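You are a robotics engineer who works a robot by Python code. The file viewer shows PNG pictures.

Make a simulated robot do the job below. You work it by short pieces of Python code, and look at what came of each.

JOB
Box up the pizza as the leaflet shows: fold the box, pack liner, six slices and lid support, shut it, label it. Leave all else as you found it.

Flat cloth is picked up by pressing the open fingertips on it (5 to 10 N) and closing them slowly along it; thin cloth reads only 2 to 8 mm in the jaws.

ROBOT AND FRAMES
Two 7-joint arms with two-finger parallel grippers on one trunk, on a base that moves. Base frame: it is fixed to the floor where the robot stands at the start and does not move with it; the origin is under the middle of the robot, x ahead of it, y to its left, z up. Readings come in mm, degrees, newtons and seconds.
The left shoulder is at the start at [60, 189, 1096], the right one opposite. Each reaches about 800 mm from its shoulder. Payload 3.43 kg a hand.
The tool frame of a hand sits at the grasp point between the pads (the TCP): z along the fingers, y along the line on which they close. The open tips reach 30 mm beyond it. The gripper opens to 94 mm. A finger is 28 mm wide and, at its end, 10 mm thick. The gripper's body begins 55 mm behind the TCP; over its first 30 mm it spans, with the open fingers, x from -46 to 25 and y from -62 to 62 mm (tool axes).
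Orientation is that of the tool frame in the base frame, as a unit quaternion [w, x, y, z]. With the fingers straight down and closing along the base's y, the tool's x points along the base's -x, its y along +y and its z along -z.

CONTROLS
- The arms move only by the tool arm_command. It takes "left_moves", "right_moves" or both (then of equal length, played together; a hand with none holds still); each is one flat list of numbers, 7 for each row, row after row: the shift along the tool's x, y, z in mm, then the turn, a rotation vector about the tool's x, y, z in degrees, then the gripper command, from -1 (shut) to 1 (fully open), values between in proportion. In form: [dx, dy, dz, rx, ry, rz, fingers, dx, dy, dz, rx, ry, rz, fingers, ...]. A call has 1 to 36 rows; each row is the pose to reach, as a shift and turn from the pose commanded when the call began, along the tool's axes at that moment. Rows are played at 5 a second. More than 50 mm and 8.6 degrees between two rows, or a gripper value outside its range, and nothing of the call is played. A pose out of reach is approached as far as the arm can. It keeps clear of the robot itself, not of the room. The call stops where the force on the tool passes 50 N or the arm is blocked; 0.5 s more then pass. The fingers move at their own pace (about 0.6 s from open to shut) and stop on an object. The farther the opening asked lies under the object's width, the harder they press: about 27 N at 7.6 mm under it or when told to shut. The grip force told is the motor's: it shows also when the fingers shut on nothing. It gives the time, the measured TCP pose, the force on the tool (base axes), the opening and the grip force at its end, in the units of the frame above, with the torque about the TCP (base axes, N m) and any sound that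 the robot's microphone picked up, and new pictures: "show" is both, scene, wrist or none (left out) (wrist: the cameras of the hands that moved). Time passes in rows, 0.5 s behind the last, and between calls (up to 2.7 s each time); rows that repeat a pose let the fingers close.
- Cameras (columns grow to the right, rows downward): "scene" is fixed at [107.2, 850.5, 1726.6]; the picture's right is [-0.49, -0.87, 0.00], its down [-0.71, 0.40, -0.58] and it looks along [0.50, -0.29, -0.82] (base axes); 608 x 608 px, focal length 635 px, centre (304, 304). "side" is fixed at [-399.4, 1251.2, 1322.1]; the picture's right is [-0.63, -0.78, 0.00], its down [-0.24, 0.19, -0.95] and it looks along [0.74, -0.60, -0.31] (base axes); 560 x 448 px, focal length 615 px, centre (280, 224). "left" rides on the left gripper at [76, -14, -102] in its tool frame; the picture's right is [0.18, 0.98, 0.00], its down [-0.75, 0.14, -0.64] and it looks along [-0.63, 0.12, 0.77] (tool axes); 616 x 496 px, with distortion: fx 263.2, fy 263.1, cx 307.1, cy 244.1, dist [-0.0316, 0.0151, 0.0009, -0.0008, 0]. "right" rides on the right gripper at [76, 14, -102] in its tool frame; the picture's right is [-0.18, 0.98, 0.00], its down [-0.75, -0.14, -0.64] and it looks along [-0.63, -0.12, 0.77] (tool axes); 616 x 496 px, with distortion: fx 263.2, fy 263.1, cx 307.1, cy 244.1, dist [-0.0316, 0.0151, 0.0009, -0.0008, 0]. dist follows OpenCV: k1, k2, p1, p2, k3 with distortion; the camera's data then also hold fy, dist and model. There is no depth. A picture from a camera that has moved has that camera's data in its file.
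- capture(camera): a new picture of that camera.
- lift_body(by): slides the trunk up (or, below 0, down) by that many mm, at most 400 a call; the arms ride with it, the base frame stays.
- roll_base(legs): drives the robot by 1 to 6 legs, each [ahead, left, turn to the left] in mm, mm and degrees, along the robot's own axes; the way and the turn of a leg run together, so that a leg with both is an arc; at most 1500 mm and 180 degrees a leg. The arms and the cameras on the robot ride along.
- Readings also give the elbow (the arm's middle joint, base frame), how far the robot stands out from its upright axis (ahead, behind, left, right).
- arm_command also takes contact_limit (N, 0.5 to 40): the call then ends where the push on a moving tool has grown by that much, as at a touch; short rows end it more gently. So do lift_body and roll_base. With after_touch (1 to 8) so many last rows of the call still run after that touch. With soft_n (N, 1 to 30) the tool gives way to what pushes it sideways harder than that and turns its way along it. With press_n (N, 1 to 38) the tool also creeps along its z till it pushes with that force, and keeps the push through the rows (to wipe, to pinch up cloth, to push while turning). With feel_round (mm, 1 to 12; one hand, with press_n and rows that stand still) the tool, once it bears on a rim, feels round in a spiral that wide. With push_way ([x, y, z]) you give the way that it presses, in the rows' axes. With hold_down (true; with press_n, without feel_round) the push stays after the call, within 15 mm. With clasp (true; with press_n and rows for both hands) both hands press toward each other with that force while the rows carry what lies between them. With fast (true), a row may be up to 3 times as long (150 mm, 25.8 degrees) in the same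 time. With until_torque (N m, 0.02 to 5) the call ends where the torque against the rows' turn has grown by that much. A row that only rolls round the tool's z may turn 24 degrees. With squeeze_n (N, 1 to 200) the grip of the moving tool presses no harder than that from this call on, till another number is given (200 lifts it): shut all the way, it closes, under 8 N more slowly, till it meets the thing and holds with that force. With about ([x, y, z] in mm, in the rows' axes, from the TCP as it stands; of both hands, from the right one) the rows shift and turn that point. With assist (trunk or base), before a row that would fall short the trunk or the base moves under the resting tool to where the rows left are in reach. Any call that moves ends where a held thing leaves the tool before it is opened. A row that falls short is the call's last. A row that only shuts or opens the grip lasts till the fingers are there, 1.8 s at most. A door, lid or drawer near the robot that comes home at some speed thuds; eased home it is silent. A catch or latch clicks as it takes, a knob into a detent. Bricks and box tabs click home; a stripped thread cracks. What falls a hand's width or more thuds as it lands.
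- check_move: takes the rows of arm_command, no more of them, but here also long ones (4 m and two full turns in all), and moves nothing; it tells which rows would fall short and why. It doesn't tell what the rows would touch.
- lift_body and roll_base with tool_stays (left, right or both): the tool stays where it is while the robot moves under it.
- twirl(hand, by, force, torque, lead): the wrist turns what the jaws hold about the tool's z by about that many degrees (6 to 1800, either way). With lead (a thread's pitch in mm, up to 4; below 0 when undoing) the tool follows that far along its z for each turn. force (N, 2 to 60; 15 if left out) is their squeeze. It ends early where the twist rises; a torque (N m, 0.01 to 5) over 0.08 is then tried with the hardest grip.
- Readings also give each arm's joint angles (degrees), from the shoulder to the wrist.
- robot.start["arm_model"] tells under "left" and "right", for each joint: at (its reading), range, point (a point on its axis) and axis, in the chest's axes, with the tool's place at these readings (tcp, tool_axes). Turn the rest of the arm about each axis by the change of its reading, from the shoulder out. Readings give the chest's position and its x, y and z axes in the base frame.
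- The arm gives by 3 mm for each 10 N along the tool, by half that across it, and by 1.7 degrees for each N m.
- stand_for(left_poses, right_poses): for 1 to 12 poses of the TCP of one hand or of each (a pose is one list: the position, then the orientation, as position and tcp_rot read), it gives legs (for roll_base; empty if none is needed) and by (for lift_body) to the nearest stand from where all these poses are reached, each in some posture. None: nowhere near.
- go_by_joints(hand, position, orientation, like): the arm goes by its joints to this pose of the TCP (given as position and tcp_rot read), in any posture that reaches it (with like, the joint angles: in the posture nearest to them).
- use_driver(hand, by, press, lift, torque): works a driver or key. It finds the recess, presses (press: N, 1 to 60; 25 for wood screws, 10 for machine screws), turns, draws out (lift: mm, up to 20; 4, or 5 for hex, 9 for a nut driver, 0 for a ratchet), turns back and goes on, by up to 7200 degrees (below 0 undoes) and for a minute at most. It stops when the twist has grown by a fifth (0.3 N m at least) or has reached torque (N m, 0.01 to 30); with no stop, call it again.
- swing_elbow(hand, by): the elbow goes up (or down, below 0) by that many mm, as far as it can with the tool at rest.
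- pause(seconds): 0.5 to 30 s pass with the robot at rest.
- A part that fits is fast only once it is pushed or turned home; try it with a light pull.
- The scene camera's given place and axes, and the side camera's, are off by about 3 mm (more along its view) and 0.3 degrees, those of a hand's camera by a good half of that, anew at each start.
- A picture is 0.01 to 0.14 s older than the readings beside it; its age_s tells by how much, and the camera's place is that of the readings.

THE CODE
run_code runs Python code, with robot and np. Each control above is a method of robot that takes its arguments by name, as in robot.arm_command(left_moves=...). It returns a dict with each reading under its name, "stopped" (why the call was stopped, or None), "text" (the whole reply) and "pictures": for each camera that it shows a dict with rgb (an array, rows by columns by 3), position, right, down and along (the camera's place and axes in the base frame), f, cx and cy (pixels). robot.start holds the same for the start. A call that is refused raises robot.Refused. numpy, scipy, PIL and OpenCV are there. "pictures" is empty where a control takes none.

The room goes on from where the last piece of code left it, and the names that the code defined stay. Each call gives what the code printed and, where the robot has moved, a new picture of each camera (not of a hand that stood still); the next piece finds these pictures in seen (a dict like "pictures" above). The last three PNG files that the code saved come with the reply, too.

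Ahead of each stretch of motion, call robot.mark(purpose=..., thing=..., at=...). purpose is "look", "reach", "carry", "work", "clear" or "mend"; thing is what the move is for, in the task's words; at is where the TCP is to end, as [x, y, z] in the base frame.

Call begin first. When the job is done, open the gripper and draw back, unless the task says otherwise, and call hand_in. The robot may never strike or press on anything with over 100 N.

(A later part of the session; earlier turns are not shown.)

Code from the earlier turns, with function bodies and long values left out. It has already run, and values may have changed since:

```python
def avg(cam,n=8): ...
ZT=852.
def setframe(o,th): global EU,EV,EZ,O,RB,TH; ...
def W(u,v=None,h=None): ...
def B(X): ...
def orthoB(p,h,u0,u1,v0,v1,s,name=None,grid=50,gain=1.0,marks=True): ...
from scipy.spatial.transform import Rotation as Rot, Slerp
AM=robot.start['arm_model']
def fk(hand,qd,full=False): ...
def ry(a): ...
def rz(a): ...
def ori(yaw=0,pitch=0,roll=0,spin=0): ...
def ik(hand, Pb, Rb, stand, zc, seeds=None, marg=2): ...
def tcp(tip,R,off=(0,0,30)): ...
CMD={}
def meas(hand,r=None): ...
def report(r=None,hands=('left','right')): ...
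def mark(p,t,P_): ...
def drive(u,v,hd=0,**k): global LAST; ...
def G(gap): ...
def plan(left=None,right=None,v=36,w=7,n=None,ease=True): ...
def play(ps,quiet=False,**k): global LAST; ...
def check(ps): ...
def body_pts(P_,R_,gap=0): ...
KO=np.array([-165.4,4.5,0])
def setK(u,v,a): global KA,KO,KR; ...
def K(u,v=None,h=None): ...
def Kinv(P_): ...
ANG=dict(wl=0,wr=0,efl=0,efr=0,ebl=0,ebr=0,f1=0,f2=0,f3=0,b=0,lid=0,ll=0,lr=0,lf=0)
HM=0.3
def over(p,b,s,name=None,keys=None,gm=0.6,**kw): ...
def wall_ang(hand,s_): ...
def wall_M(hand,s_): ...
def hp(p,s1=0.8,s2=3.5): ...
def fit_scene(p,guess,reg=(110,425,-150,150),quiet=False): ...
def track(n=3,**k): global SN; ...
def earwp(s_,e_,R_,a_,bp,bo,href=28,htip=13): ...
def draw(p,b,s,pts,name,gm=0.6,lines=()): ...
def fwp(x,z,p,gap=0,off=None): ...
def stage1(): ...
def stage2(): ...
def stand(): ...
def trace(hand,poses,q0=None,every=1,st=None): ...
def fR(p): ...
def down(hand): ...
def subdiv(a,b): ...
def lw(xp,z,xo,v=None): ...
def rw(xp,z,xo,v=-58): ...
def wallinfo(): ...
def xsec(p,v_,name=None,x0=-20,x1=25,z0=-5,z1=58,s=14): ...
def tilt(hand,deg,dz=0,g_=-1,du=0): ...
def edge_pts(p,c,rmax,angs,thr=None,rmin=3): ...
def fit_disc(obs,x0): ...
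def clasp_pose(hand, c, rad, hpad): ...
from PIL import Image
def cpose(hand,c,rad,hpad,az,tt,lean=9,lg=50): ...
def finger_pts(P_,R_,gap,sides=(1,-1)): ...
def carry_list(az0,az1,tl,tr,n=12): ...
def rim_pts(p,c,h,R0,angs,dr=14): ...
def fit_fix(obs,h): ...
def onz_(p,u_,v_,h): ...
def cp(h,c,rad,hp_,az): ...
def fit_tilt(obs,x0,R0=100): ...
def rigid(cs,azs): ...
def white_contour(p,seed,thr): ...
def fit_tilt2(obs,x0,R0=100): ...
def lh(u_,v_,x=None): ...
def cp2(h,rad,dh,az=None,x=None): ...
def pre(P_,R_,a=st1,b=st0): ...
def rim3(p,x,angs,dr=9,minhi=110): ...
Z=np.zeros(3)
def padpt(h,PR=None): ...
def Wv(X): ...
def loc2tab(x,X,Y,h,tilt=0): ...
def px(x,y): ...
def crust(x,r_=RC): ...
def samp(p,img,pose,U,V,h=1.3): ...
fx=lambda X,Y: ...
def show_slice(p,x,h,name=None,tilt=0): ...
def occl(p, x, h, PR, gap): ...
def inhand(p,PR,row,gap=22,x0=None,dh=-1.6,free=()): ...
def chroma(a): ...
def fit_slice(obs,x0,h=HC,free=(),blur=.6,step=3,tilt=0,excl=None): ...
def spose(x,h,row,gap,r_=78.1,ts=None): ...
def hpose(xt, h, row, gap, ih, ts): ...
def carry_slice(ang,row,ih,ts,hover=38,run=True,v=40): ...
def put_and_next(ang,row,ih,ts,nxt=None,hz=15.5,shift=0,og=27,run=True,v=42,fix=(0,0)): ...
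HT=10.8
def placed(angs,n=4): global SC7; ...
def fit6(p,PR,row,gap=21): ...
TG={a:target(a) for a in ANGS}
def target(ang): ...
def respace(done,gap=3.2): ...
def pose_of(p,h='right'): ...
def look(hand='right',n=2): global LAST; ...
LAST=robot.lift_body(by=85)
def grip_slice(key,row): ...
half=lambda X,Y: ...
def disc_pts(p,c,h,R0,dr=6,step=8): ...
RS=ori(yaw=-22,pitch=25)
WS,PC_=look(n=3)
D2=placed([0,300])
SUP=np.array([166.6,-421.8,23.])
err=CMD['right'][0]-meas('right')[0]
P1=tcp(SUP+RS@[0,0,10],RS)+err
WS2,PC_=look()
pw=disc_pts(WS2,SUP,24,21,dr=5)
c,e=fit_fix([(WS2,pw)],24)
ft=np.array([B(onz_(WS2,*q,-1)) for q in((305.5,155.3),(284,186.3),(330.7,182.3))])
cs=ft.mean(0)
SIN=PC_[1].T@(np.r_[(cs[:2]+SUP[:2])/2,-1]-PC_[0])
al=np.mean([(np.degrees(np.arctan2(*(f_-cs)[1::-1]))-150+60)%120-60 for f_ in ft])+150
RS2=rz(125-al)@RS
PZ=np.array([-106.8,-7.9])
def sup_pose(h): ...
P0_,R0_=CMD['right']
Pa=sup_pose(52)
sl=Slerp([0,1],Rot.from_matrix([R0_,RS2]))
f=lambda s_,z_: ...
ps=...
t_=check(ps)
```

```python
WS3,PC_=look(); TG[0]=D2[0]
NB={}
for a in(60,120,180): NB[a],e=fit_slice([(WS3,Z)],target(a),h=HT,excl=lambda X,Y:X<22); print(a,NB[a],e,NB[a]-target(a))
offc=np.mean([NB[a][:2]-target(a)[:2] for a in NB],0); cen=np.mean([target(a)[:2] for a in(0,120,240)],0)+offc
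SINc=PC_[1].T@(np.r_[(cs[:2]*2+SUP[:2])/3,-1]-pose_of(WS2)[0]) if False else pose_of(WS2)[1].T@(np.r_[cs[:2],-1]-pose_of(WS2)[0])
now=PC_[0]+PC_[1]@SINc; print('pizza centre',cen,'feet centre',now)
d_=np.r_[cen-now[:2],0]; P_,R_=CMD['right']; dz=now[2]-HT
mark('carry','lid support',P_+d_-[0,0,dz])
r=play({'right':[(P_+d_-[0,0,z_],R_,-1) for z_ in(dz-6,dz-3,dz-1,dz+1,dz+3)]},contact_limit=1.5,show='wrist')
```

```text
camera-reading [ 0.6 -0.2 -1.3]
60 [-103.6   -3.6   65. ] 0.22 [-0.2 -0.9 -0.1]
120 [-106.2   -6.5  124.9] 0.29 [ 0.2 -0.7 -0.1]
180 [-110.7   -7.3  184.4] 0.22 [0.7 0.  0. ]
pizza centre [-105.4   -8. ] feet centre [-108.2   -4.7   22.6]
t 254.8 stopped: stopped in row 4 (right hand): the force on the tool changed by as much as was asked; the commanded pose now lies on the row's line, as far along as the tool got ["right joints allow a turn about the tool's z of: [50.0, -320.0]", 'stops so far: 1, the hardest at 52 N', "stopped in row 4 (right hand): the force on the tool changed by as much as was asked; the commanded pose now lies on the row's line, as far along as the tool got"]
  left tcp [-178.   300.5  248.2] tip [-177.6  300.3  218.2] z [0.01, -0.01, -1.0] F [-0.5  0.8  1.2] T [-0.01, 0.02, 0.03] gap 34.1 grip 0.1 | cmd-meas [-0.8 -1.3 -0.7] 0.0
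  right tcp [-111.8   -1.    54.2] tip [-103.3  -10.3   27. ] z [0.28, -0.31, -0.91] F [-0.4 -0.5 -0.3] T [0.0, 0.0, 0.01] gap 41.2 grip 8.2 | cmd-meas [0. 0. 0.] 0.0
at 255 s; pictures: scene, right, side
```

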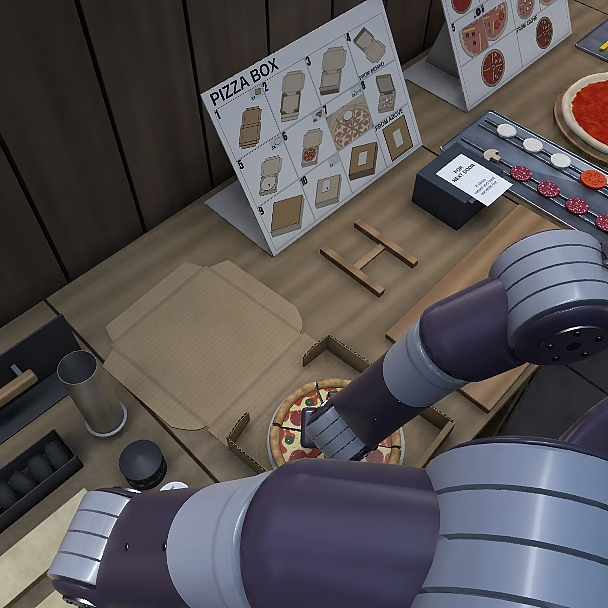

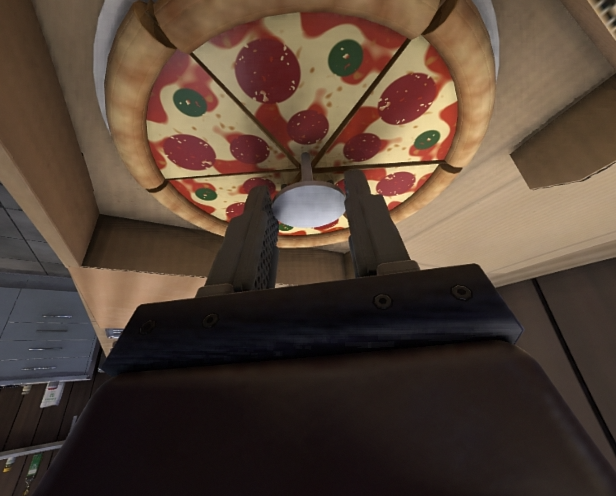

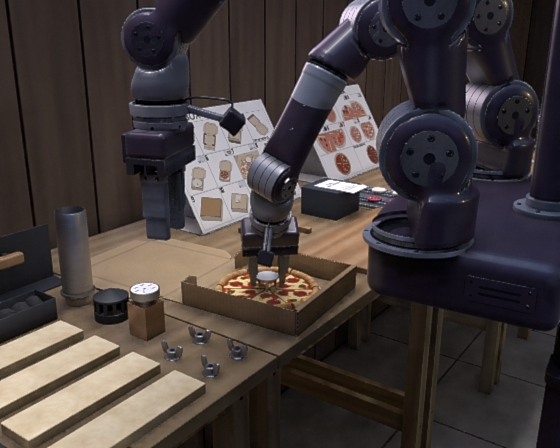

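```python
print(HM, np.round(AM['right']['point'],0).tolist())
YV=np.array([0,1.,0])
def lidf(tb,tl,tilt=0):
    Rt=ry(-tilt); piv=np.array([-119.5,0,-1.])
    o=np.array([115.5,0,HM])+ry(-tb)@[45.5,0,0]; Rl=ry(-(tb+tl))
    o=piv+Rt@(o-piv); Rl=Rt@Rl
    return KR@o+KO, KR@Rl          # columns: along lid, left, inner normal
def flapf(L_,s_,tf):
    o,Rl=L_; l_,y_,n_=Rl.T; c,s2=np.cos(np.radians(tf)),np.sin(np.radians(tf))
    return o+y_*s_*107.5, l_, s_*y_*c+n_*s2, n_*c-s_*y_*s2
def flap_pose(L_,s_,tf,xt,dt,beta,gam=0,lift=0,gap=-1):
    o,l_,f_,m_=flapf(L_,s_,tf); b,g_=np.radians(beta),np.radians(gam)
    z=-(l_*np.cos(b)+f_*np.sin(b))*np.cos(g_)-m_*np.sin(g_); x=l_*np.sin(b)-f_*np.cos(b); R_=np.c_[x,np.cross(z,x),z]
    up=R_[:,1]*np.sign(R_[:,1]@m_)
    return (o+l_*xt+f_*dt+up*lift-30*z,R_,gap)
def fork(T,x,beta,gam,ov,tilt=0,gp=40,split=.56,clear=0):
    # the lower pad touches the flap's free edge; ov = overlap of the tip's middle
    L_=lidf(T*split,T*(1-split),tilt); o,l_,f_,m_=flapf(L_,-1,0); P_,R_,_=flap_pose(L_,-1,0,x,35-ov,beta,gam,gp/2,G(gp))
    ins=(ov+14*abs(np.cos(np.radians(beta))))/max(.5,np.sin(np.radians(beta)))
    return (P_-m_*(1.5+clear+ins*np.tan(np.radians(gam))),R_,G(gp))
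def front_pose(L_,xt,d0,gp,vv=0,dp=0):
    o,Rl=L_; l_,y_,n_=Rl.T; z=-l_*np.cos(np.radians(dp))+n_*np.sin(np.radians(dp)); R_=np.c_[-y_,np.cross(z,-y_),z]; dn=R_[:,1]*np.sign(R_[:,1]@n_)
    return (o+l_*(222.5+xt)+n_*d0+y_*vv-dn*gp/2-30*z,R_,G(gp))
def seqs():
    Rr=[fork(0,55,125,30,10,5),fork(15,65,118,30,16,3),fork(35,85,105,28,20),fork(55,110,90,25,20),fork(75,138,70,20,20),fork(95,160,48,14,18),fork(110,172,28,7,15),fork(123,180,12,0,13)]
    Ll=[]
    for tb,tl,tf in[(70,53,0),(72,53,25),(74,53,50),(76,53,75),(78,53,100),(84,56,100),(88,60,100),(90,64,90)]:
        Rr.append(flap_pose(lidf(tb,tl),-1,tf,180,22,12)); Ll.append(flap_pose(lidf(tb,tl),1,tf,165,24,30))
    return Rr,Ll
Rr,Ll=seqs()
for su,zc in[(-700,1186),(-700,1120),(-740,1150)]:
    st2=((su,KO[1]+(su-KO[0])*np.tan(np.radians(5)),5),zc); print('=====',st2)
    e,q0=ik('right',Rr[0][0],Rr[0][1],*st2,seeds=[[0,60,15,40,90,-40,0],[0,60,15,40,-90,40,0],[0,60,15,40,90,40,0],[0,60,15,40,-90,-40,0]]); print(e,q0.round(0)); trace('right',Rr,q0,st=st2)
    e,q0=ik('left',Ll[0][0],Ll[0][1],*st2,seeds=[[0,20,15,90,0,30,90]]); print('left'); trace('left',Ll,q0,st=st2)
```

```text
0.3 [[59.0, -190.0, -100.0], [59.0, -190.0, 0.0], [75.0, -179.0, 158.0], [151.0, -129.0, 293.0], [226.0, -80.0, 268.0], [348.0, 0.0, 156.0], [348.0, 0.0, 86.0]]
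===== ((-700, np.float64(-60.39766547539455), 5), 1186)
51.6 [   8.  108.  -12.   20. -104.  -45.  -18.]
0 51.6 [   8.  108.  -12.   20. -104.  -45.  -18.] dq 0
1 58.6 [  8. 109. -12.  20. -97. -47. -36.] dq 18
2 74.0 [  9. 108. -12.  20. -94. -53. -57.] dq 21
3 71.0 [ 10. 104. -12.  20. -98. -62. -77.] dq 19
4 51.2 [  11.   97.  -12.   20. -111.  -70.  -94.] dq 17
5 0.0 [  10.   96.  -12.    4. -130.  -81.  -99.] dq 19
6 54.9 [   6.  100.  -24.    4. -148.  -88. -100.] dq 19
7 113.1 [   1.   98.  -24.    4. -162.  -93.  -97.] dq 14
8 102.1 [   1.   97.  -24.    4. -162.  -91.  -96.] dq 1
9 132.6 [   1.   98.  -24.    4. -162.  -89.  -73.] dq 24
10 160.9 [   0.   99.  -24.    4. -162.  -87.  -48.] dq 25
11 183.9 [  -1.  100.  -24.    4. -162.  -85.  -22.] dq 26
12 200.3 [  -2.  101.  -24.    4. -162.  -84.    4.] dq 27
13 238.1 [  -2.  104.  -24.    4. -162.  -79.    2.] dq 5
14 267.8 [  -3.  108.  -24.    4. -162.  -72.   -1.] dq 7
15 285.4 [  -3.  112.  -24.    4. -162.  -65.  -14.] dq 13
left
0 0.0 [ 7. 39. 15. 81. 69. 37. 19.] dq 0
1 0.0 [  7.  36.  17.  98. 116.  36.  -8.] dq 47
2 0.0 [  1.  36.  20. 109. 153.  48. -18.] dq 37
3 22.1 [ -3.  -3.  93.  57. 162.  35.   3.] dq 73
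4 69.9 [ -4.  -4.  93.  57. 162.  33.  25.] dq 22
5 80.1 [ -1.   4.  93.  61. 162.  53.  20.] dq 20
6 96.8 [ -1.   8.  93.  58. 162.  53.  19.] dq 4
7 103.6 [ -2.  12.  93.  54. 162.  53.   8.] dq 10
===== ((-700, np.float64(-60.39766547539455), 5), 1120)
38.2 [   8.  102.  -12.   20. -109.  -49.  -11.]
0 38.2 [   8.  102.  -12.   20. -109.  -49.  -11.] dq 0
1 44.5 [   9.  103.  -12.   20. -101.  -51.  -30.] dq 18
2 61.0 [  9. 102. -12.  20. -97. -56. -51.] dq 22
3 61.8 [ 11.  98. -12.  20. -99. -65. -71.] dq 20
4 47.9 [  11.   91.  -12.   20. -112.  -73.  -88.] dq 17
5 0.0 [  10.   79.   -3.   13. -130.  -81. -100.] dq 18
6 0.0 [   5.   26.   60.   14. -145.  -60. -111.] dq 63
7 0.0 [  -1.    8.   49.   64. -156.  -28. -111.] dq 50
8 0.0 [  -1.   20.   26.   77. -154.  -26. -113.] dq 23
9 0.0 [  -2.   19.   19.   95. -125.  -11. -117.] dq 29
10 0.0 [  -5.    8.   37.   92.  -46.   -5. -170.] dq 79
11 0.0 [ -10.  -12.   73.   70. -104.    5.  -84.] dq 86
12 0.0 [ -16.   -3.   59.   83. -124.   18.  -35.] dq 49
13 0.0 [ -18.   11.   41.  107. -153.   42.   -2.] dq 33
14 0.0 [ -20.   -0.   70.   92. -154.   53.    1.] dq 29
15 10.0 [ -18.  -11.   93.   77. -159.   53.   -8.] dq 23
left
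0 0.0 [ 7. 32. 15. 79. 58. 41. 32.] dq 0
1 0.0 [  7.  28.  15.  99. 103.  33.   8.] dq 44
2 0.0 [  1.  21.  26. 106. 147.  39. -10.] dq 44
3 17.0 [ -4. -16.  92.  61. 162.  26.   5.] dq 67
4 64.4 [ -5. -16.  93.  60. 162.  23.  27.] dq 22
5 76.3 [ -2. -12.  93.  69. 162.  48.  21.] dq 25
6 87.8 [ -1.  -7.  93.  70. 162.  53.  19.] dq 5
7 91.5 [ -1.  -5.  93.  68. 162.  53.   9.] dq 10
===== ((-740, np.float64(-63.89721201643151), 5), 1150)
74.5 [   7.  104.  -12.   20. -106.  -42.  -14.]
0 74.5 [   7.  104.  -12.   20. -106.  -42.  -14.] dq 0
1 80.9 [  7. 105. -12.  20. -98. -43. -33.] dq 18
2 96.1 [  8. 104. -12.  20. -94. -49. -54.] dq 21
3 94.3 [  9. 100. -12.  20. -98. -57. -73.] dq 20
4 77.1 [  10.   94.  -12.   20. -110.  -65.  -90.] dq 17
5 25.0 [   9.   86.  -12.   20. -128.  -72. -103.] dq 18
6 0.0 [   5.   54.    3.   56. -139.  -50. -120.] dq 37
7 0.0 [  -1.   33.   15.   80. -149.  -22. -118.] dq 28
8 0.0 [  -1.   34.   15.   74. -153.  -26. -113.] dq 6
9 0.0 [  -2.   31.   15.   88. -124.  -11. -118.] dq 29
10 0.0 [  -5.   19.   35.   83.  -46.   -6. -170.] dq 78
11 0.0 [  -9.   -1.   76.   54.  -88.    4. -101.] dq 69
12 0.0 [ -14.    2.   69.   63. -116.   15.  -45.] dq 56
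13 0.0 [ -16.   15.   50.   90. -154.   39.   -3.] dq 42
14 0.0 [ -17.   13.   65.   83. -157.   53.    2.] dq 15
15 5.3 [ -16.    4.   93.   61. -161.   53.   -7.] dq 28
left
0 0.0 [ 7. 42. 15. 66. 56. 42. 36.] dq 0
1 0.0 [  6.  37.  15.  88. 101.  32.  11.] dq 45
2 0.0 [  1.  28.  31.  92. 145.  37.  -7.] dq 45
3 14.9 [ -4.  -2.  93.  45. 162.  24.   5.] dq 62
4 62.3 [ -5.  -3.  93.  44. 162.  21.  27.] dq 23
5 74.9 [ -2.   3.  93.  52. 162.  45.  22.] dq 24
6 84.6 [ -1.   9.  93.  51. 162.  53.  19.] dq 8
7 85.4 [ -1.  14.  93.  47. 162.  53.   9.] dq 10
at 255 s; pictures: none, as the robot has not moved
```

```python
def flap_pose(L_,s_,tf,xt,dt,beta,gam=0,lift=0,gap=-1):
    o,l_,f_,m_=flapf(L_,s_,tf); b,g_=np.radians(beta),np.radians(gam)
    z=-(l_*np.cos(b)+f_*np.sin(b))*np.cos(g_)-m_*np.sin(g_); x=-(l_*np.sin(b)-f_*np.cos(b)); R_=np.c_[x,np.cross(z,x),z]
    up=R_[:,1]*np.sign(R_[:,1]@m_)
    return (o+l_*xt+f_*dt+up*lift-30*z,R_,gap)
def dense(seq,k=3):
    out=[seq[0]]
    for a,b in zip(seq,seq[1:]):
        sl=Slerp([0,1],Rot.from_matrix([a[1],b[1]]))
        for s_ in np.arange(1,k+1)/k: out.append((a[0]*(1-s_)+b[0]*s_,sl(s_).as_matrix(),b[2]))
    return out
def tr(hand,seq,seed,st2,k=3,pr=True):
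    e,q=ik(hand,seq[0][0],seq[0][1],*st2,seeds=[seed]); out=[]
    for i,p_ in enumerate(dense(seq,k)):
        e,q=ik(hand,p_[0],p_[1],*st2,seeds=[q])
        if i%k==0: out.append((e,q.round(0).astype(int).tolist()))
    if pr:
        for o_ in out: print('  ',*o_)
    return out
def seqs():
    Rr=[fork(0,52,130,30,10,5),fork(15,58,126,30,16,3),fork(35,70,118,28,20),fork(55,90,104,26,20),fork(75,122,84,22,20),fork(95,150,60,16,18),fork(110,165,40,8,15),fork(123,172,25,0,12)]
    Ll=[]
    for tb,tl,tf in[(70,53,0),(72,53,25),(74,53,50),(76,53,75),(78,53,100),(84,56,100),(88,60,100),(90,64,90)]:
        Rr.append(flap_pose(lidf(tb,tl),-1,tf,172,23,25)); Ll.append(flap_pose(lidf(tb,tl),1,tf,169,24,25))
    return Rr,Ll
Rr,Ll=seqs()
def ostand(su,hd=5,dv=0): return (su,KO[1]+(su-KO[0])*np.tan(np.radians(5))+dv,hd)
for st2 in[(ostand(-670),1110),(ostand(-690,12,-10),1110)]:
    print('=====',st2); tr('right',Rr,[0,70,15,40,-100,-45,160],st2); print('left'); tr('left',Ll,[0,30,15,90,-110,-40,20],st2)
```

```text
===== ((-670, np.float64(-57.77300556961683), 5), 1110)
   1.8 [9, 101, -12, 22, -109, -52, 170]
   1.1 [9, 104, -12, 20, -98, -53, 152]
   10.8 [10, 106, -12, 20, -87, -59, 127]
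   18.1 [12, 103, -12, 20, -88, -69, 107]
   13.4 [13, 96, -12, 20, -99, -78, 90]
   14.9 [13, 103, -24, 4, -118, -90, 86]
   62.6 [10, 95, -24, 4, -135, -97, 79]
   114.1 [6, 92, -24, 4, -150, -102, 78]
   102.4 [6, 91, -24, 4, -151, -101, 79]
   148.4 [6, 92, -24, 4, -149, -97, 100]
   191.0 [3, 92, -24, 4, -156, -94, 127]
   222.8 [-1, 92, -24, 4, -162, -91, 157]
   248.9 [-1, 93, -24, 4, -162, -88, 170]
   286.4 [-1, 96, -24, 4, -162, -84, 170]
   316.9 [-2, 99, -24, 4, -162, -79, 170]
   333.7 [-2, 102, -24, 4, -162, -74, 165]
left
   0.0 [6, 24, 15, 90, -124, -34, 34]
   0.0 [5, 20, 15, 107, -77, -27, 9]
   0.0 [0, 20, 15, 119, -29, -34, -13]
   0.0 [-10, 22, 15, 126, 3, -46, -12]
   0.0 [-20, 24, 15, 125, 29, -52, -1]
   0.0 [-23, 34, 15, 130, 27, -74, 8]
   0.0 [-24, 46, 15, 131, 28, -93, 14]
   0.0 [-21, 56, 15, 129, 22, -108, 7]
===== ((-690, np.float64(-69.5227788401353), 12), 1110)
   0.4 [16, 101, -12, 22, -109, -52, 170]
   0.0 [16, 101, -6, 17, -98, -53, 152]
   9.4 [17, 106, -12, 20, -87, -60, 127]
   16.7 [19, 103, -12, 20, -88, -69, 107]
   12.0 [20, 96, -12, 20, -99, -79, 90]
   16.3 [20, 103, -24, 4, -118, -90, 86]
   63.9 [17, 95, -24, 4, -135, -98, 79]
   115.4 [13, 92, -24, 4, -151, -103, 79]
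   103.6 [13, 91, -24, 4, -151, -101, 79]
   149.7 [13, 92, -24, 4, -149, -98, 100]
   192.2 [10, 92, -24, 4, -156, -94, 127]
   224.0 [6, 92, -24, 4, -162, -91, 157]
   250.1 [6, 93, -24, 4, -162, -88, 170]
   287.6 [5, 96, -24, 4, -162, -84, 170]
   318.1 [5, 99, -24, 4, -162, -79, 170]
   334.9 [4, 102, -24, 4, -162, -74, 166]
left
   0.0 [-1, 31, 15, 76, -131, -38, 42]
   0.0 [-2, 26, 15, 95, -88, -26, 22]
   0.0 [-7, 25, 15, 109, -35, -29, -6]
   0.0 [-15, 26, 15, 115, 1, -39, -11]
   0.0 [-24, 28, 15, 115, 28, -46, -4]
   0.0 [-26, 36, 15, 121, 24, -67, 5]
   0.0 [-27, 46, 15, 122, 24, -85, 10]
   0.0 [-24, 54, 15, 121, 17, -99, 3]
at 255 s; pictures: none, as the robot has not moved
```

```python
def tr(hand,seq,seed,st2,k=3,pr=True):
    e,q=ik(hand,seq[0][0],seq[0][1],*st2,seeds=[seed]); out=[]
    for i,p_ in enumerate(dense(seq,k)):
        q2=q.copy(); q2[2]=15; q2[3]=max(q[3],45); q2[1]=min(q[1],70)
        e,q=ik(hand,p_[0],p_[1],*st2,seeds=[q if q[3]>30 else q2,q2])
        if i%k==0: out.append((e,q.round(0).astype(int).tolist()))
    if pr:
        for o_ in out: print('  ',*o_)
    return out
def seqs():
    Rr=[fork(0,52,122,29,10,5),fork(15,56,120,29,16,3),fork(35,66,114,28,20),fork(55,85,102,27,20),fork(75,118,84,24,20),fork(95,150,60,18,18),fork(110,165,40,9,15),fork(123,172,25,0,12)]
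    Ll=[]
    for tb,tl,tf in[(70,53,0),(72,53,25),(74,53,50),(76,53,75),(78,53,100),(84,56,100),(88,59,100),(90,62,90)]:
        Rr.append(flap_pose(lidf(tb,tl),-1,tf,172,23,25)); Ll.append(flap_pose(lidf(tb,tl),1,tf,169,24,22))
    return Rr,Ll
Rr,Ll=seqs()
Fr=[front_pose(lidf(90,62),*a) for a in((24,-14,36),(0,20,36),(-24,14,36))]+[front_pose(lidf(90,80),-24,14,36)]
def wall_pose(v_,tip,gap,roll=-25,spin=-90): R_=KR@ori(roll=roll,spin=spin); return (tcp(K(-114,v_,tip),R_),R_,gap)
for st2 in[(ostand(-640,12,-8),1100),(ostand(-635,8,0),1110)]:
    print('=====',st2); o_=tr('right',Rr,[10,70,15,50,-100,-50,160],st2); print('front'); tr('right',Fr,o_[-1][1],st2); print('left'); tr('left',Ll,[0,30,15,90,-110,-40,20],st2)
    for sp in(-90,90):
        for sd in([0,30,15,90,30,35,-sp],[0,30,15,90,-140,-35,sp]): print(' wall',sp,ik('left',*wall_pose(62,12,-1,spin=sp)[:2],*st2,seeds=[sd])[1].round(0))
```

```text
===== ((-640, np.float64(-63.14834566383911), 12), 1100)
   0.0 [19, 74, 15, 35, -102, -58, 150]
   0.0 [19, 73, 15, 41, -90, -59, 128]
   0.0 [19, 77, 15, 38, -83, -66, 109]
   0.0 [21, 75, 15, 36, -86, -74, 91]
   0.0 [22, 65, 15, 43, -96, -78, 70]
   0.0 [21, 43, 15, 67, -108, -68, 44]
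   0.0 [19, 26, 15, 88, -116, -51, 31]
   0.0 [14, 14, 15, 107, -114, -31, 21]
   0.0 [14, 15, 15, 103, -119, -33, 27]
   0.0 [13, 11, 15, 119, -72, -28, 2]
   0.0 [7, 11, 15, 131, -26, -37, -16]
   0.0 [-4, 14, 15, 137, 5, -50, -12]
   0.0 [-17, 18, 15, 136, 32, -56, 1]
   0.0 [-20, 30, 15, 142, 31, -80, 11]
   0.0 [-23, 43, 15, 142, 34, -98, 19]
   0.0 [-19, 51, 18, 140, 28, -113, 13]
front
   0.0 [-44, 7, 15, 137, 63, -50, -111]
   0.0 [-43, 17, 15, 137, 55, -55, -100]
   0.0 [-39, 19, 15, 134, 52, -54, -101]
   0.0 [-47, 48, 15, 133, 53, -90, -77]
left
   0.0 [-3, 21, 15, 91, -129, -32, 39]
   0.0 [-4, 17, 15, 107, -82, -23, 16]
   0.0 [-8, 16, 15, 119, -29, -28, -11]
   0.0 [-17, 18, 15, 125, 5, -39, -13]
   0.0 [-26, 20, 15, 125, 30, -45, -4]
   0.0 [-29, 29, 15, 132, 26, -68, 6]
   0.0 [-31, 39, 15, 134, 27, -86, 12]
   0.0 [-27, 48, 15, 134, 21, -100, 6]
 wall -90 [-12.  48. -12. 135. 106.  25. 170.]
 wall -90 [ -11.   36.   13.  106. -130.  -33.   49.]
 wall 90 [-11.  35.  15. 105.  50.  34.  50.]
 wall 90 [-12.  48. -12. 135. -74. -25. 170.]
===== ((-635, np.float64(-54.71090234620948), 8), 1110)
   0.0 [15, 79, 14, 27, -104, -59, 154]
   0.0 [15, 77, 15, 34, -92, -59, 132]
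   0.0 [15, 81, 15, 30, -85, -66, 113]
   0.0 [17, 80, 15, 27, -87, -74, 94]
   0.0 [18, 68, 15, 38, -96, -78, 72]
   0.0 [18, 46, 15, 65, -108, -68, 45]
   0.0 [15, 28, 15, 87, -115, -51, 30]
   0.0 [10, 16, 15, 106, -112, -31, 19]
   0.0 [10, 17, 15, 102, -117, -33, 25]
   0.0 [9, 14, 15, 118, -70, -29, 0]
   0.0 [3, 14, 15, 130, -26, -38, -16]
   0.0 [-8, 17, 15, 136, 4, -51, -11]
   0.0 [-20, 20, 15, 135, 30, -57, 2]
   0.0 [-23, 33, 15, 140, 30, -81, 12]
   0.0 [-25, 45, 15, 140, 33, -98, 19]
   0.0 [-21, 53, 18, 138, 26, -113, 12]
front
   0.0 [-46, 10, 15, 137, 60, -51, -108]
   0.0 [-45, 19, 15, 137, 53, -56, -98]
   0.0 [-41, 22, 15, 133, 49, -55, -99]
   0.0 [-49, 51, 15, 132, 51, -91, -76]
left
   0.0 [1, 19, 15, 97, -123, -29, 33]
   0.0 [0, 16, 15, 113, -72, -23, 5]
   0.0 [-5, 16, 15, 124, -24, -31, -16]
   0.0 [-15, 18, 15, 130, 6, -43, -13]
   0.0 [-25, 21, 15, 129, 31, -49, -1]
   0.0 [-28, 31, 15, 135, 28, -73, 9]
   0.0 [-30, 42, 15, 136, 30, -90, 15]
   0.0 [-26, 51, 15, 136, 24, -104, 9]
 wall -90 [ -8.  48. -12. 137. 106.  25. 170.]
 wall -90 [  -8.   35.   15.  110. -124.  -31.   44.]
 wall 90 [ -8.  35.  15. 110.  56.  31.  44.]
 wall 90 [ -8.  48. -12. 137. -74. -25. 170.]
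at 255 s; pictures: none, as the robot has not moved
```

```python
P_,R_=CMD['right']; mark('clear','lid support',P_+[0,0,85])
r=play({'right':[(P_,R_,G(56)),(P_+[0,0,22],R_,G(56)),(P_+[2,-4,58],R_,G(50)),(P_+[8,-14,85],R_,G(42))]},squeeze_n=200,show='wrist')
WSP=avg('right',3)
STL=ostand(-645,8,-3); mark('reach','lid',meas('right')[0]+[-150,-15,0])
r=drive(*STL); report(); print(stand()); print(track())
Image.fromarray(WSP['rgb']).crop((180,20,440,260)).resize((1040,960),Image.LANCZOS).save('a.png')
```

```text
t 256.2 stopped: None ["right joints allow a turn about the tool's z of: [50.0, -300.0]", 'stops so far: 1, the hardest at 52 N']
  left tcp [-178.2  300.1  248.3] tip [-177.8  299.9  218.3] z [0.01, -0.01, -1.0] F [ 0.5  0.1 -0.1] T [0.01, 0.01, 0.01] gap 34.1 grip 0.0 | cmd-meas [-0.6 -1.  -0.8] 0.0
  right tcp [-103.7  -16.5  139.7] tip [-95.3 -25.8 112.4] z [0.28, -0.31, -0.91] F [-0.2 -0.5  1.2] T [-0.02, 0.07, 0.01] gap 41.9 grip 0.1 | cmd-meas [-0.1  1.5 -0.5] 0.4
t 258.1 stopped: None ['stops so far: 1, the hardest at 52 N']
  left tcp [-344.3  300.3  248.7] tip [-344.   300.1  218.7] z [0.01, -0.01, -1.0] F [-0.1 -0.1  0.1] T [0.0, -0.03, 0.0] gap 34.1 grip 0.0 | cmd-meas [0. 0. 0.] 0.0
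  right tcp [-253.5  -11.5  140.6] tip [-244.6  -20.4  113.4] z [0.3, -0.3, -0.91] F [-0.9 -1.2  0.6] T [0.02, -0.01, -0.01] gap 41.9 grip 0.0 | cmd-meas [0. 0. 0.] 0.0
((np.float64(-643.558953517886), np.float64(-57.04502590684408), np.float64(8.18)), 1187.6)
scene fit [-112.77, -5.71, 4.89] 0.61
[-112.3   -9.     5. ]
at 258 s; pictures: scene, right, left, side, a.png
```

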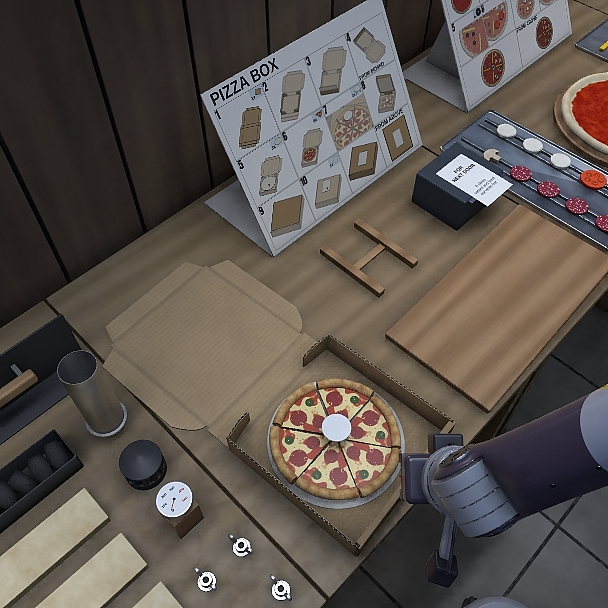

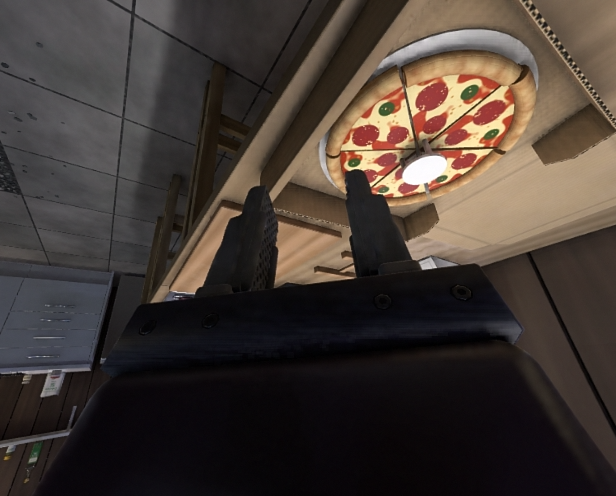

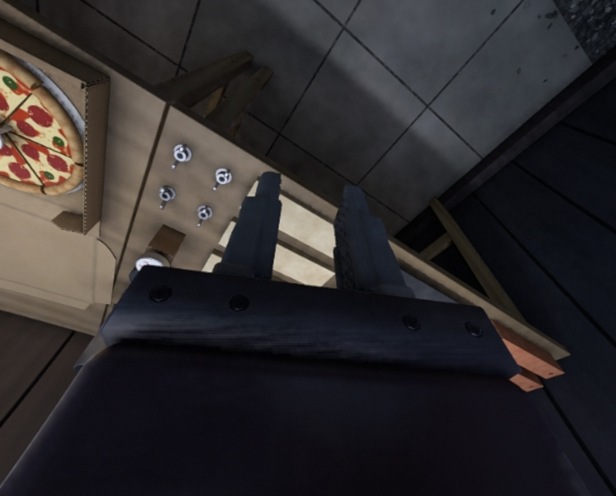

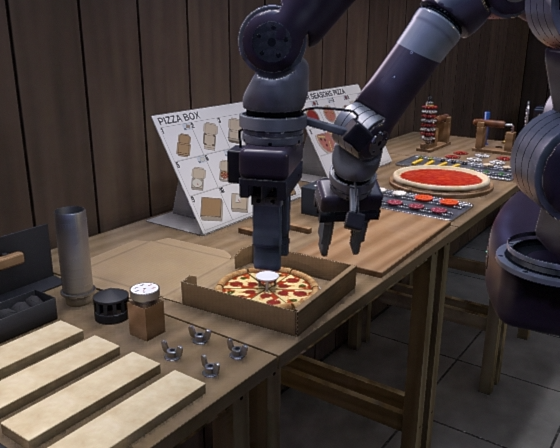

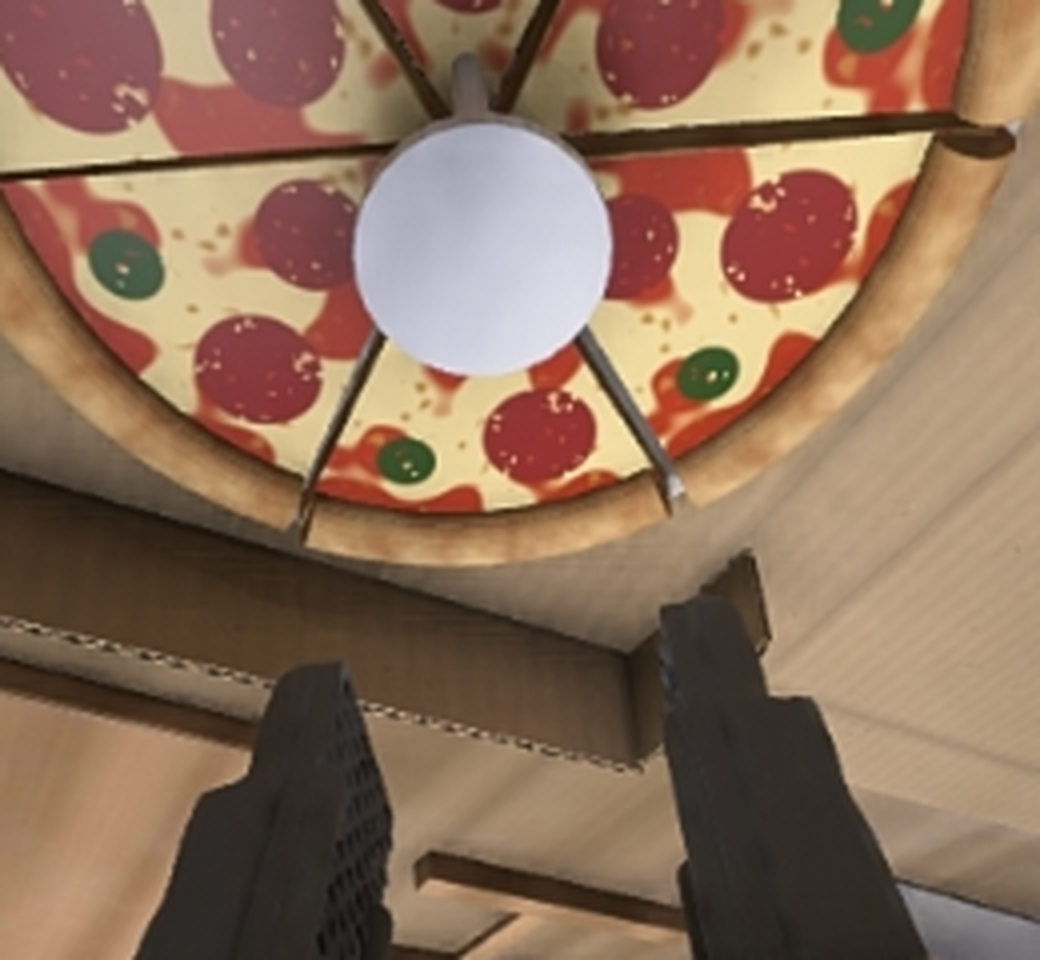

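```python
SC8=avg('scene',6); SD8=avg('side',6); print(ANG)
orthoB(SC8,43,-260,60,-160,140,4,'a.png',grid=20,marks=False)
def fkB(hand,q,st2=None):
    st_,zc=st2 or stand(); T,R_=fk(hand,q); Rs=rz(st_[2]); return Rs@T+[st_[0]+1.5,st_[1]+1.5,zc-ZT],Rs@R_
DZ=82
F0=fork(0,52,122,29,10,5); hz_=F0[1][:,2]*[1,1,0]; hz_/=np.linalg.norm(hz_)
PRE_R=(F0[0]-hz_*32+[0,0,8],F0[1],F0[2]); print('fork lowest',finger_pts(*F0[:2],40)[:,2].min(),'pre',PRE_R[0], 'body low',body_pts(*F0[:2])[:,2].min())
PRE_L=wall_pose(66,62,G(34))
QS={}
for h,P,sd in(('right',PRE_R,[15,75,15,35,-104,-59,154]),('left',PRE_L,[-8,35,15,110,-124,-31,44])):
    e,q1=ik(h,P[0]+[0,0,DZ],P[1],*stand(),seeds=[sd]); q0=np.array(LAST[h+'_joint angles']); QS[h]=q1; print(h,e,q0,q1.round(0))
    for s_ in np.linspace(0,1,7):
        P_,R_=fkB(h,q0*(1-s_)+q1*s_); print('  ',(P_+R_@[0,0,30]).round(0),'cam',(P_+R_@[76,0,-102]).round(0))
```

```text
{'wl': 88, 'wr': 88, 'efl': 90, 'efr': 90, 'ebl': 78, 'ebr': 88, 'f1': 90, 'f2': 90, 'f3': 90, 'b': 0, 'lid': 0, 'll': 0, 'lr': 0, 'lf': 0}
fork lowest 6.46628917670936 pre [  85.3 -165.4   55.6] body low 20.929638548314493
right 0.0 [-41.6   8.8  57.6  76.9 -36.2  45.  122.3] [  18.   75.   15.   32. -104.  -60.  152.]
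   [-246.  -19.  115.] cam [-334.   68.  203.]
   [-126.   22.  116.] cam [-233.   83.  205.]
   [-19.  37. 130.] cam [-144.   70.  210.]
   [ 61.  24. 145.] cam [-75.  30. 212.]
   [109. -12. 153.] cam [-32. -33. 208.]
   [121. -69. 146.] cam [ -16. -116.  196.]
   [  98. -142.  124.] cam [ -27. -211.  177.]
left 0.0 [ 23.9   4.   16.5 116.9   1.   42.1  -8.7] [  -7.   27.   15.  108. -136.  -37.   57.]
   [-346.  301.  221.] cam [-418.  271.  352.]
   [-296.  346.  217.] cam [-386.  298.  330.]
   [-220.  342.  221.] cam [-337.  310.  313.]
   [-153.  285.  219.] cam [-285.  295.  296.]
   [-128.  191.  203.] cam [-245.  256.  276.]
   [-158.  100.  174.] cam [-232.  208.  252.]
   [-232.   47.  144.] cam [-242.  171.  232.]
at 258 s; pictures: a.png
```

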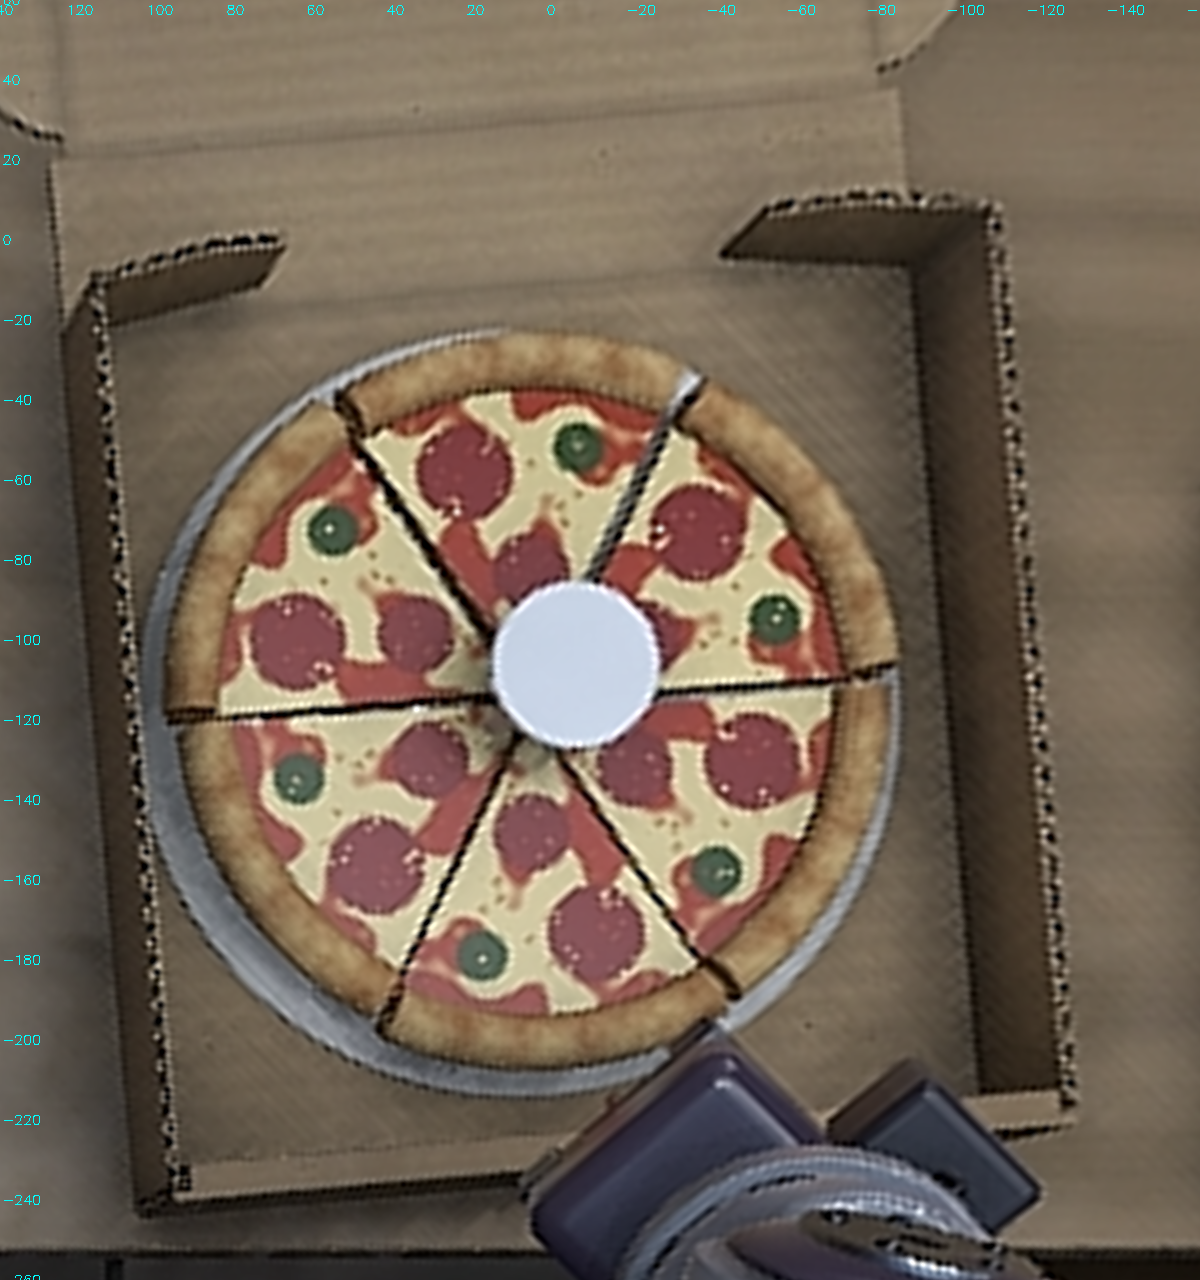

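```python
def quat(R_): q_=Rot.from_matrix(RB@R_).as_quat(); return [float(q_[3]),float(q_[0]),float(q_[1]),float(q_[2])]
def joints(h,P_,R_,like):
    global LAST
    LAST=robot.go_by_joints(hand=h,position=[float(x) for x in W(P_)],orientation=quat(R_),like=[float(x) for x in like]); CMD[h]=(np.array(P_,float),R_); report(hands=(h,)); print('  q',LAST[h+'_joint angles']); return LAST
mark('reach','lid',PRE_R[0]); joints('right',PRE_R[0]+[0,0,DZ],PRE_R[1],QS['right'])
mark('reach','box',PRE_L[0]); joints('left',PRE_L[0]+[0,0,DZ],PRE_L[1],QS['left'])
print(stand())
```

```text
t 261.0 stopped: None ['stops so far: 1, the hardest at 52 N']
  right tcp [  86.2 -165.9  137.9] tip [  99.4 -142.4  124.6] z [0.44, 0.78, -0.44] F [ 1.2  0.3 -0.7] T [0.01, -0.01, 0.02] gap 41.9 grip 0.1 | cmd-meas [-0.9  0.4 -0.3] 0.1
  q [17.4, 73.3, 14.1, 36.7, -102.9, -59.9, 149.2]
t 263.8 stopped: None ['stops so far: 1, the hardest at 52 N']
  left tcp [-232.4   59.4  171. ] tip [-231.2   46.6  143.8] z [0.04, -0.42, -0.91] F [ 0.9  0.  -0.1] T [0.02, -0.01, 0.0] gap 34.1 grip 0.0 | cmd-meas [-0.3  0.1  0.2] 0.2
  q [-6.9, 34.0, -0.9, 118.2, -134.0, -36.1, 54.3]
((np.float64(-639.1178656468902), np.float64(-58.996112404694586), np.float64(8.18)), 1183.0)
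at 264 s; pictures: scene, right, left, side
```

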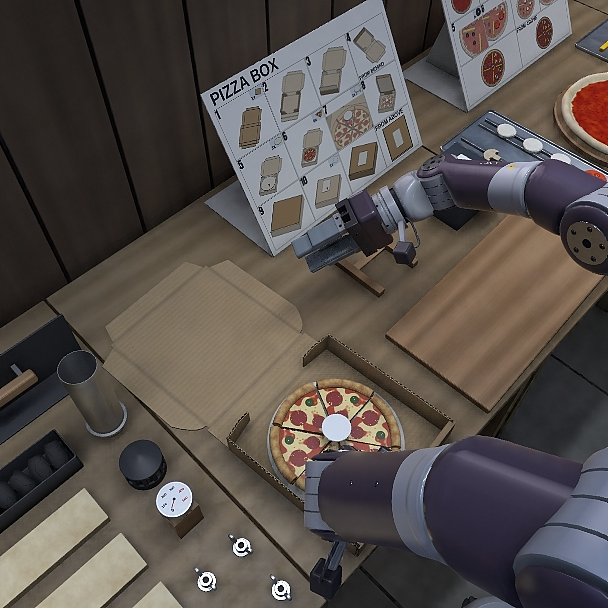

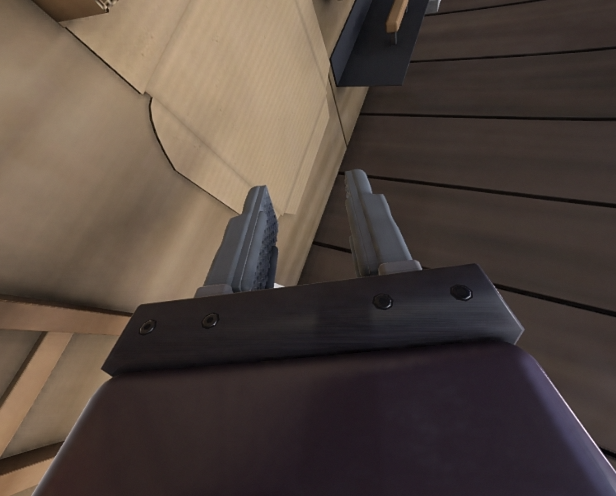

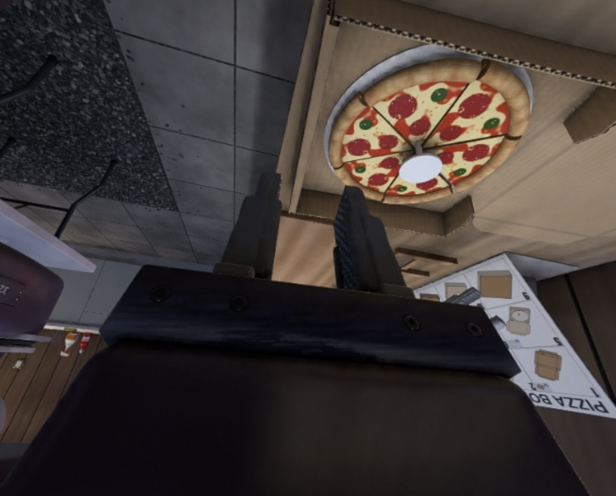

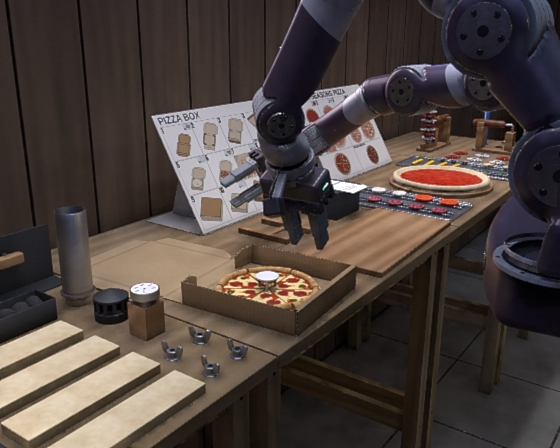

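```python
LAST=robot.lift_body(by=-DZ+1)
for h in CMD: CMD[h]=(CMD[h][0]-[0,0,DZ-1],CMD[h][1])
report()
WP=wall_pose(66,13,G(27))
mark('reach','box',WP[0])
r=play({'left':[(wall_pose(66,42,0)[0],WP[1],G(28)),(wall_pose(66,20,0)[0],WP[1],G(27)),WP]},show='wrist')
print('in blank',Kinv(meas('left')[0]+meas('left')[1]@[0,0,30]))
WLp=avg('left',2); over(WLp,(150,0,500,300),3,'a.png',keys=['f1','f2','f3','wl'])
```

```text
t 265.4 stopped: None ['stops so far: 1, the hardest at 52 N']
  left tcp [-232.6   59.4   90.8] tip [-231.6   46.8   63.6] z [0.04, -0.42, -0.91] F [ 0.5 -0.4 -0.5] T [-0.0, 0.03, 0.01] gap 34.1 grip 0.1 | cmd-meas [-0.   0.  -0.6] 0.1
  right tcp [  84.8 -166.6   57.9] tip [  98.  -143.1   44.6] z [0.44, 0.78, -0.44] F [ 1.1 -0.1 -0.7] T [0.02, -0.01, 0.0] gap 41.9 grip 0.0 | cmd-meas [ 0.5  1.2 -1.3] 0.1
t 266.3 stopped: None ["left joints allow a turn about the tool's z of: [220.0, -120.0]", 'stops so far: 1, the hardest at 52 N']
  left tcp [-233.3   59.8   40.3] tip [-232.2   47.1   13.1] z [0.03, -0.42, -0.91] F [-0.2  0.4  0.1] T [0.02, -0.01, 0.0] gap 26.8 grip 0.0 | cmd-meas [ 0.6 -0.4 -0.1] 0.2
  right tcp [  85.1 -166.7   57.5] tip [  98.2 -143.2   44.2] z [0.44, 0.78, -0.44] F [-0.3  0.5 -0.3] T [-0.02, -0.01, 0.0] gap 41.9 grip 0.0 | cmd-meas [ 0.2  1.3 -0.9] 0.1
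in blank [-114.6   66.3   13.1]
at 266 s; pictures: scene, right, left, side, a.png
```

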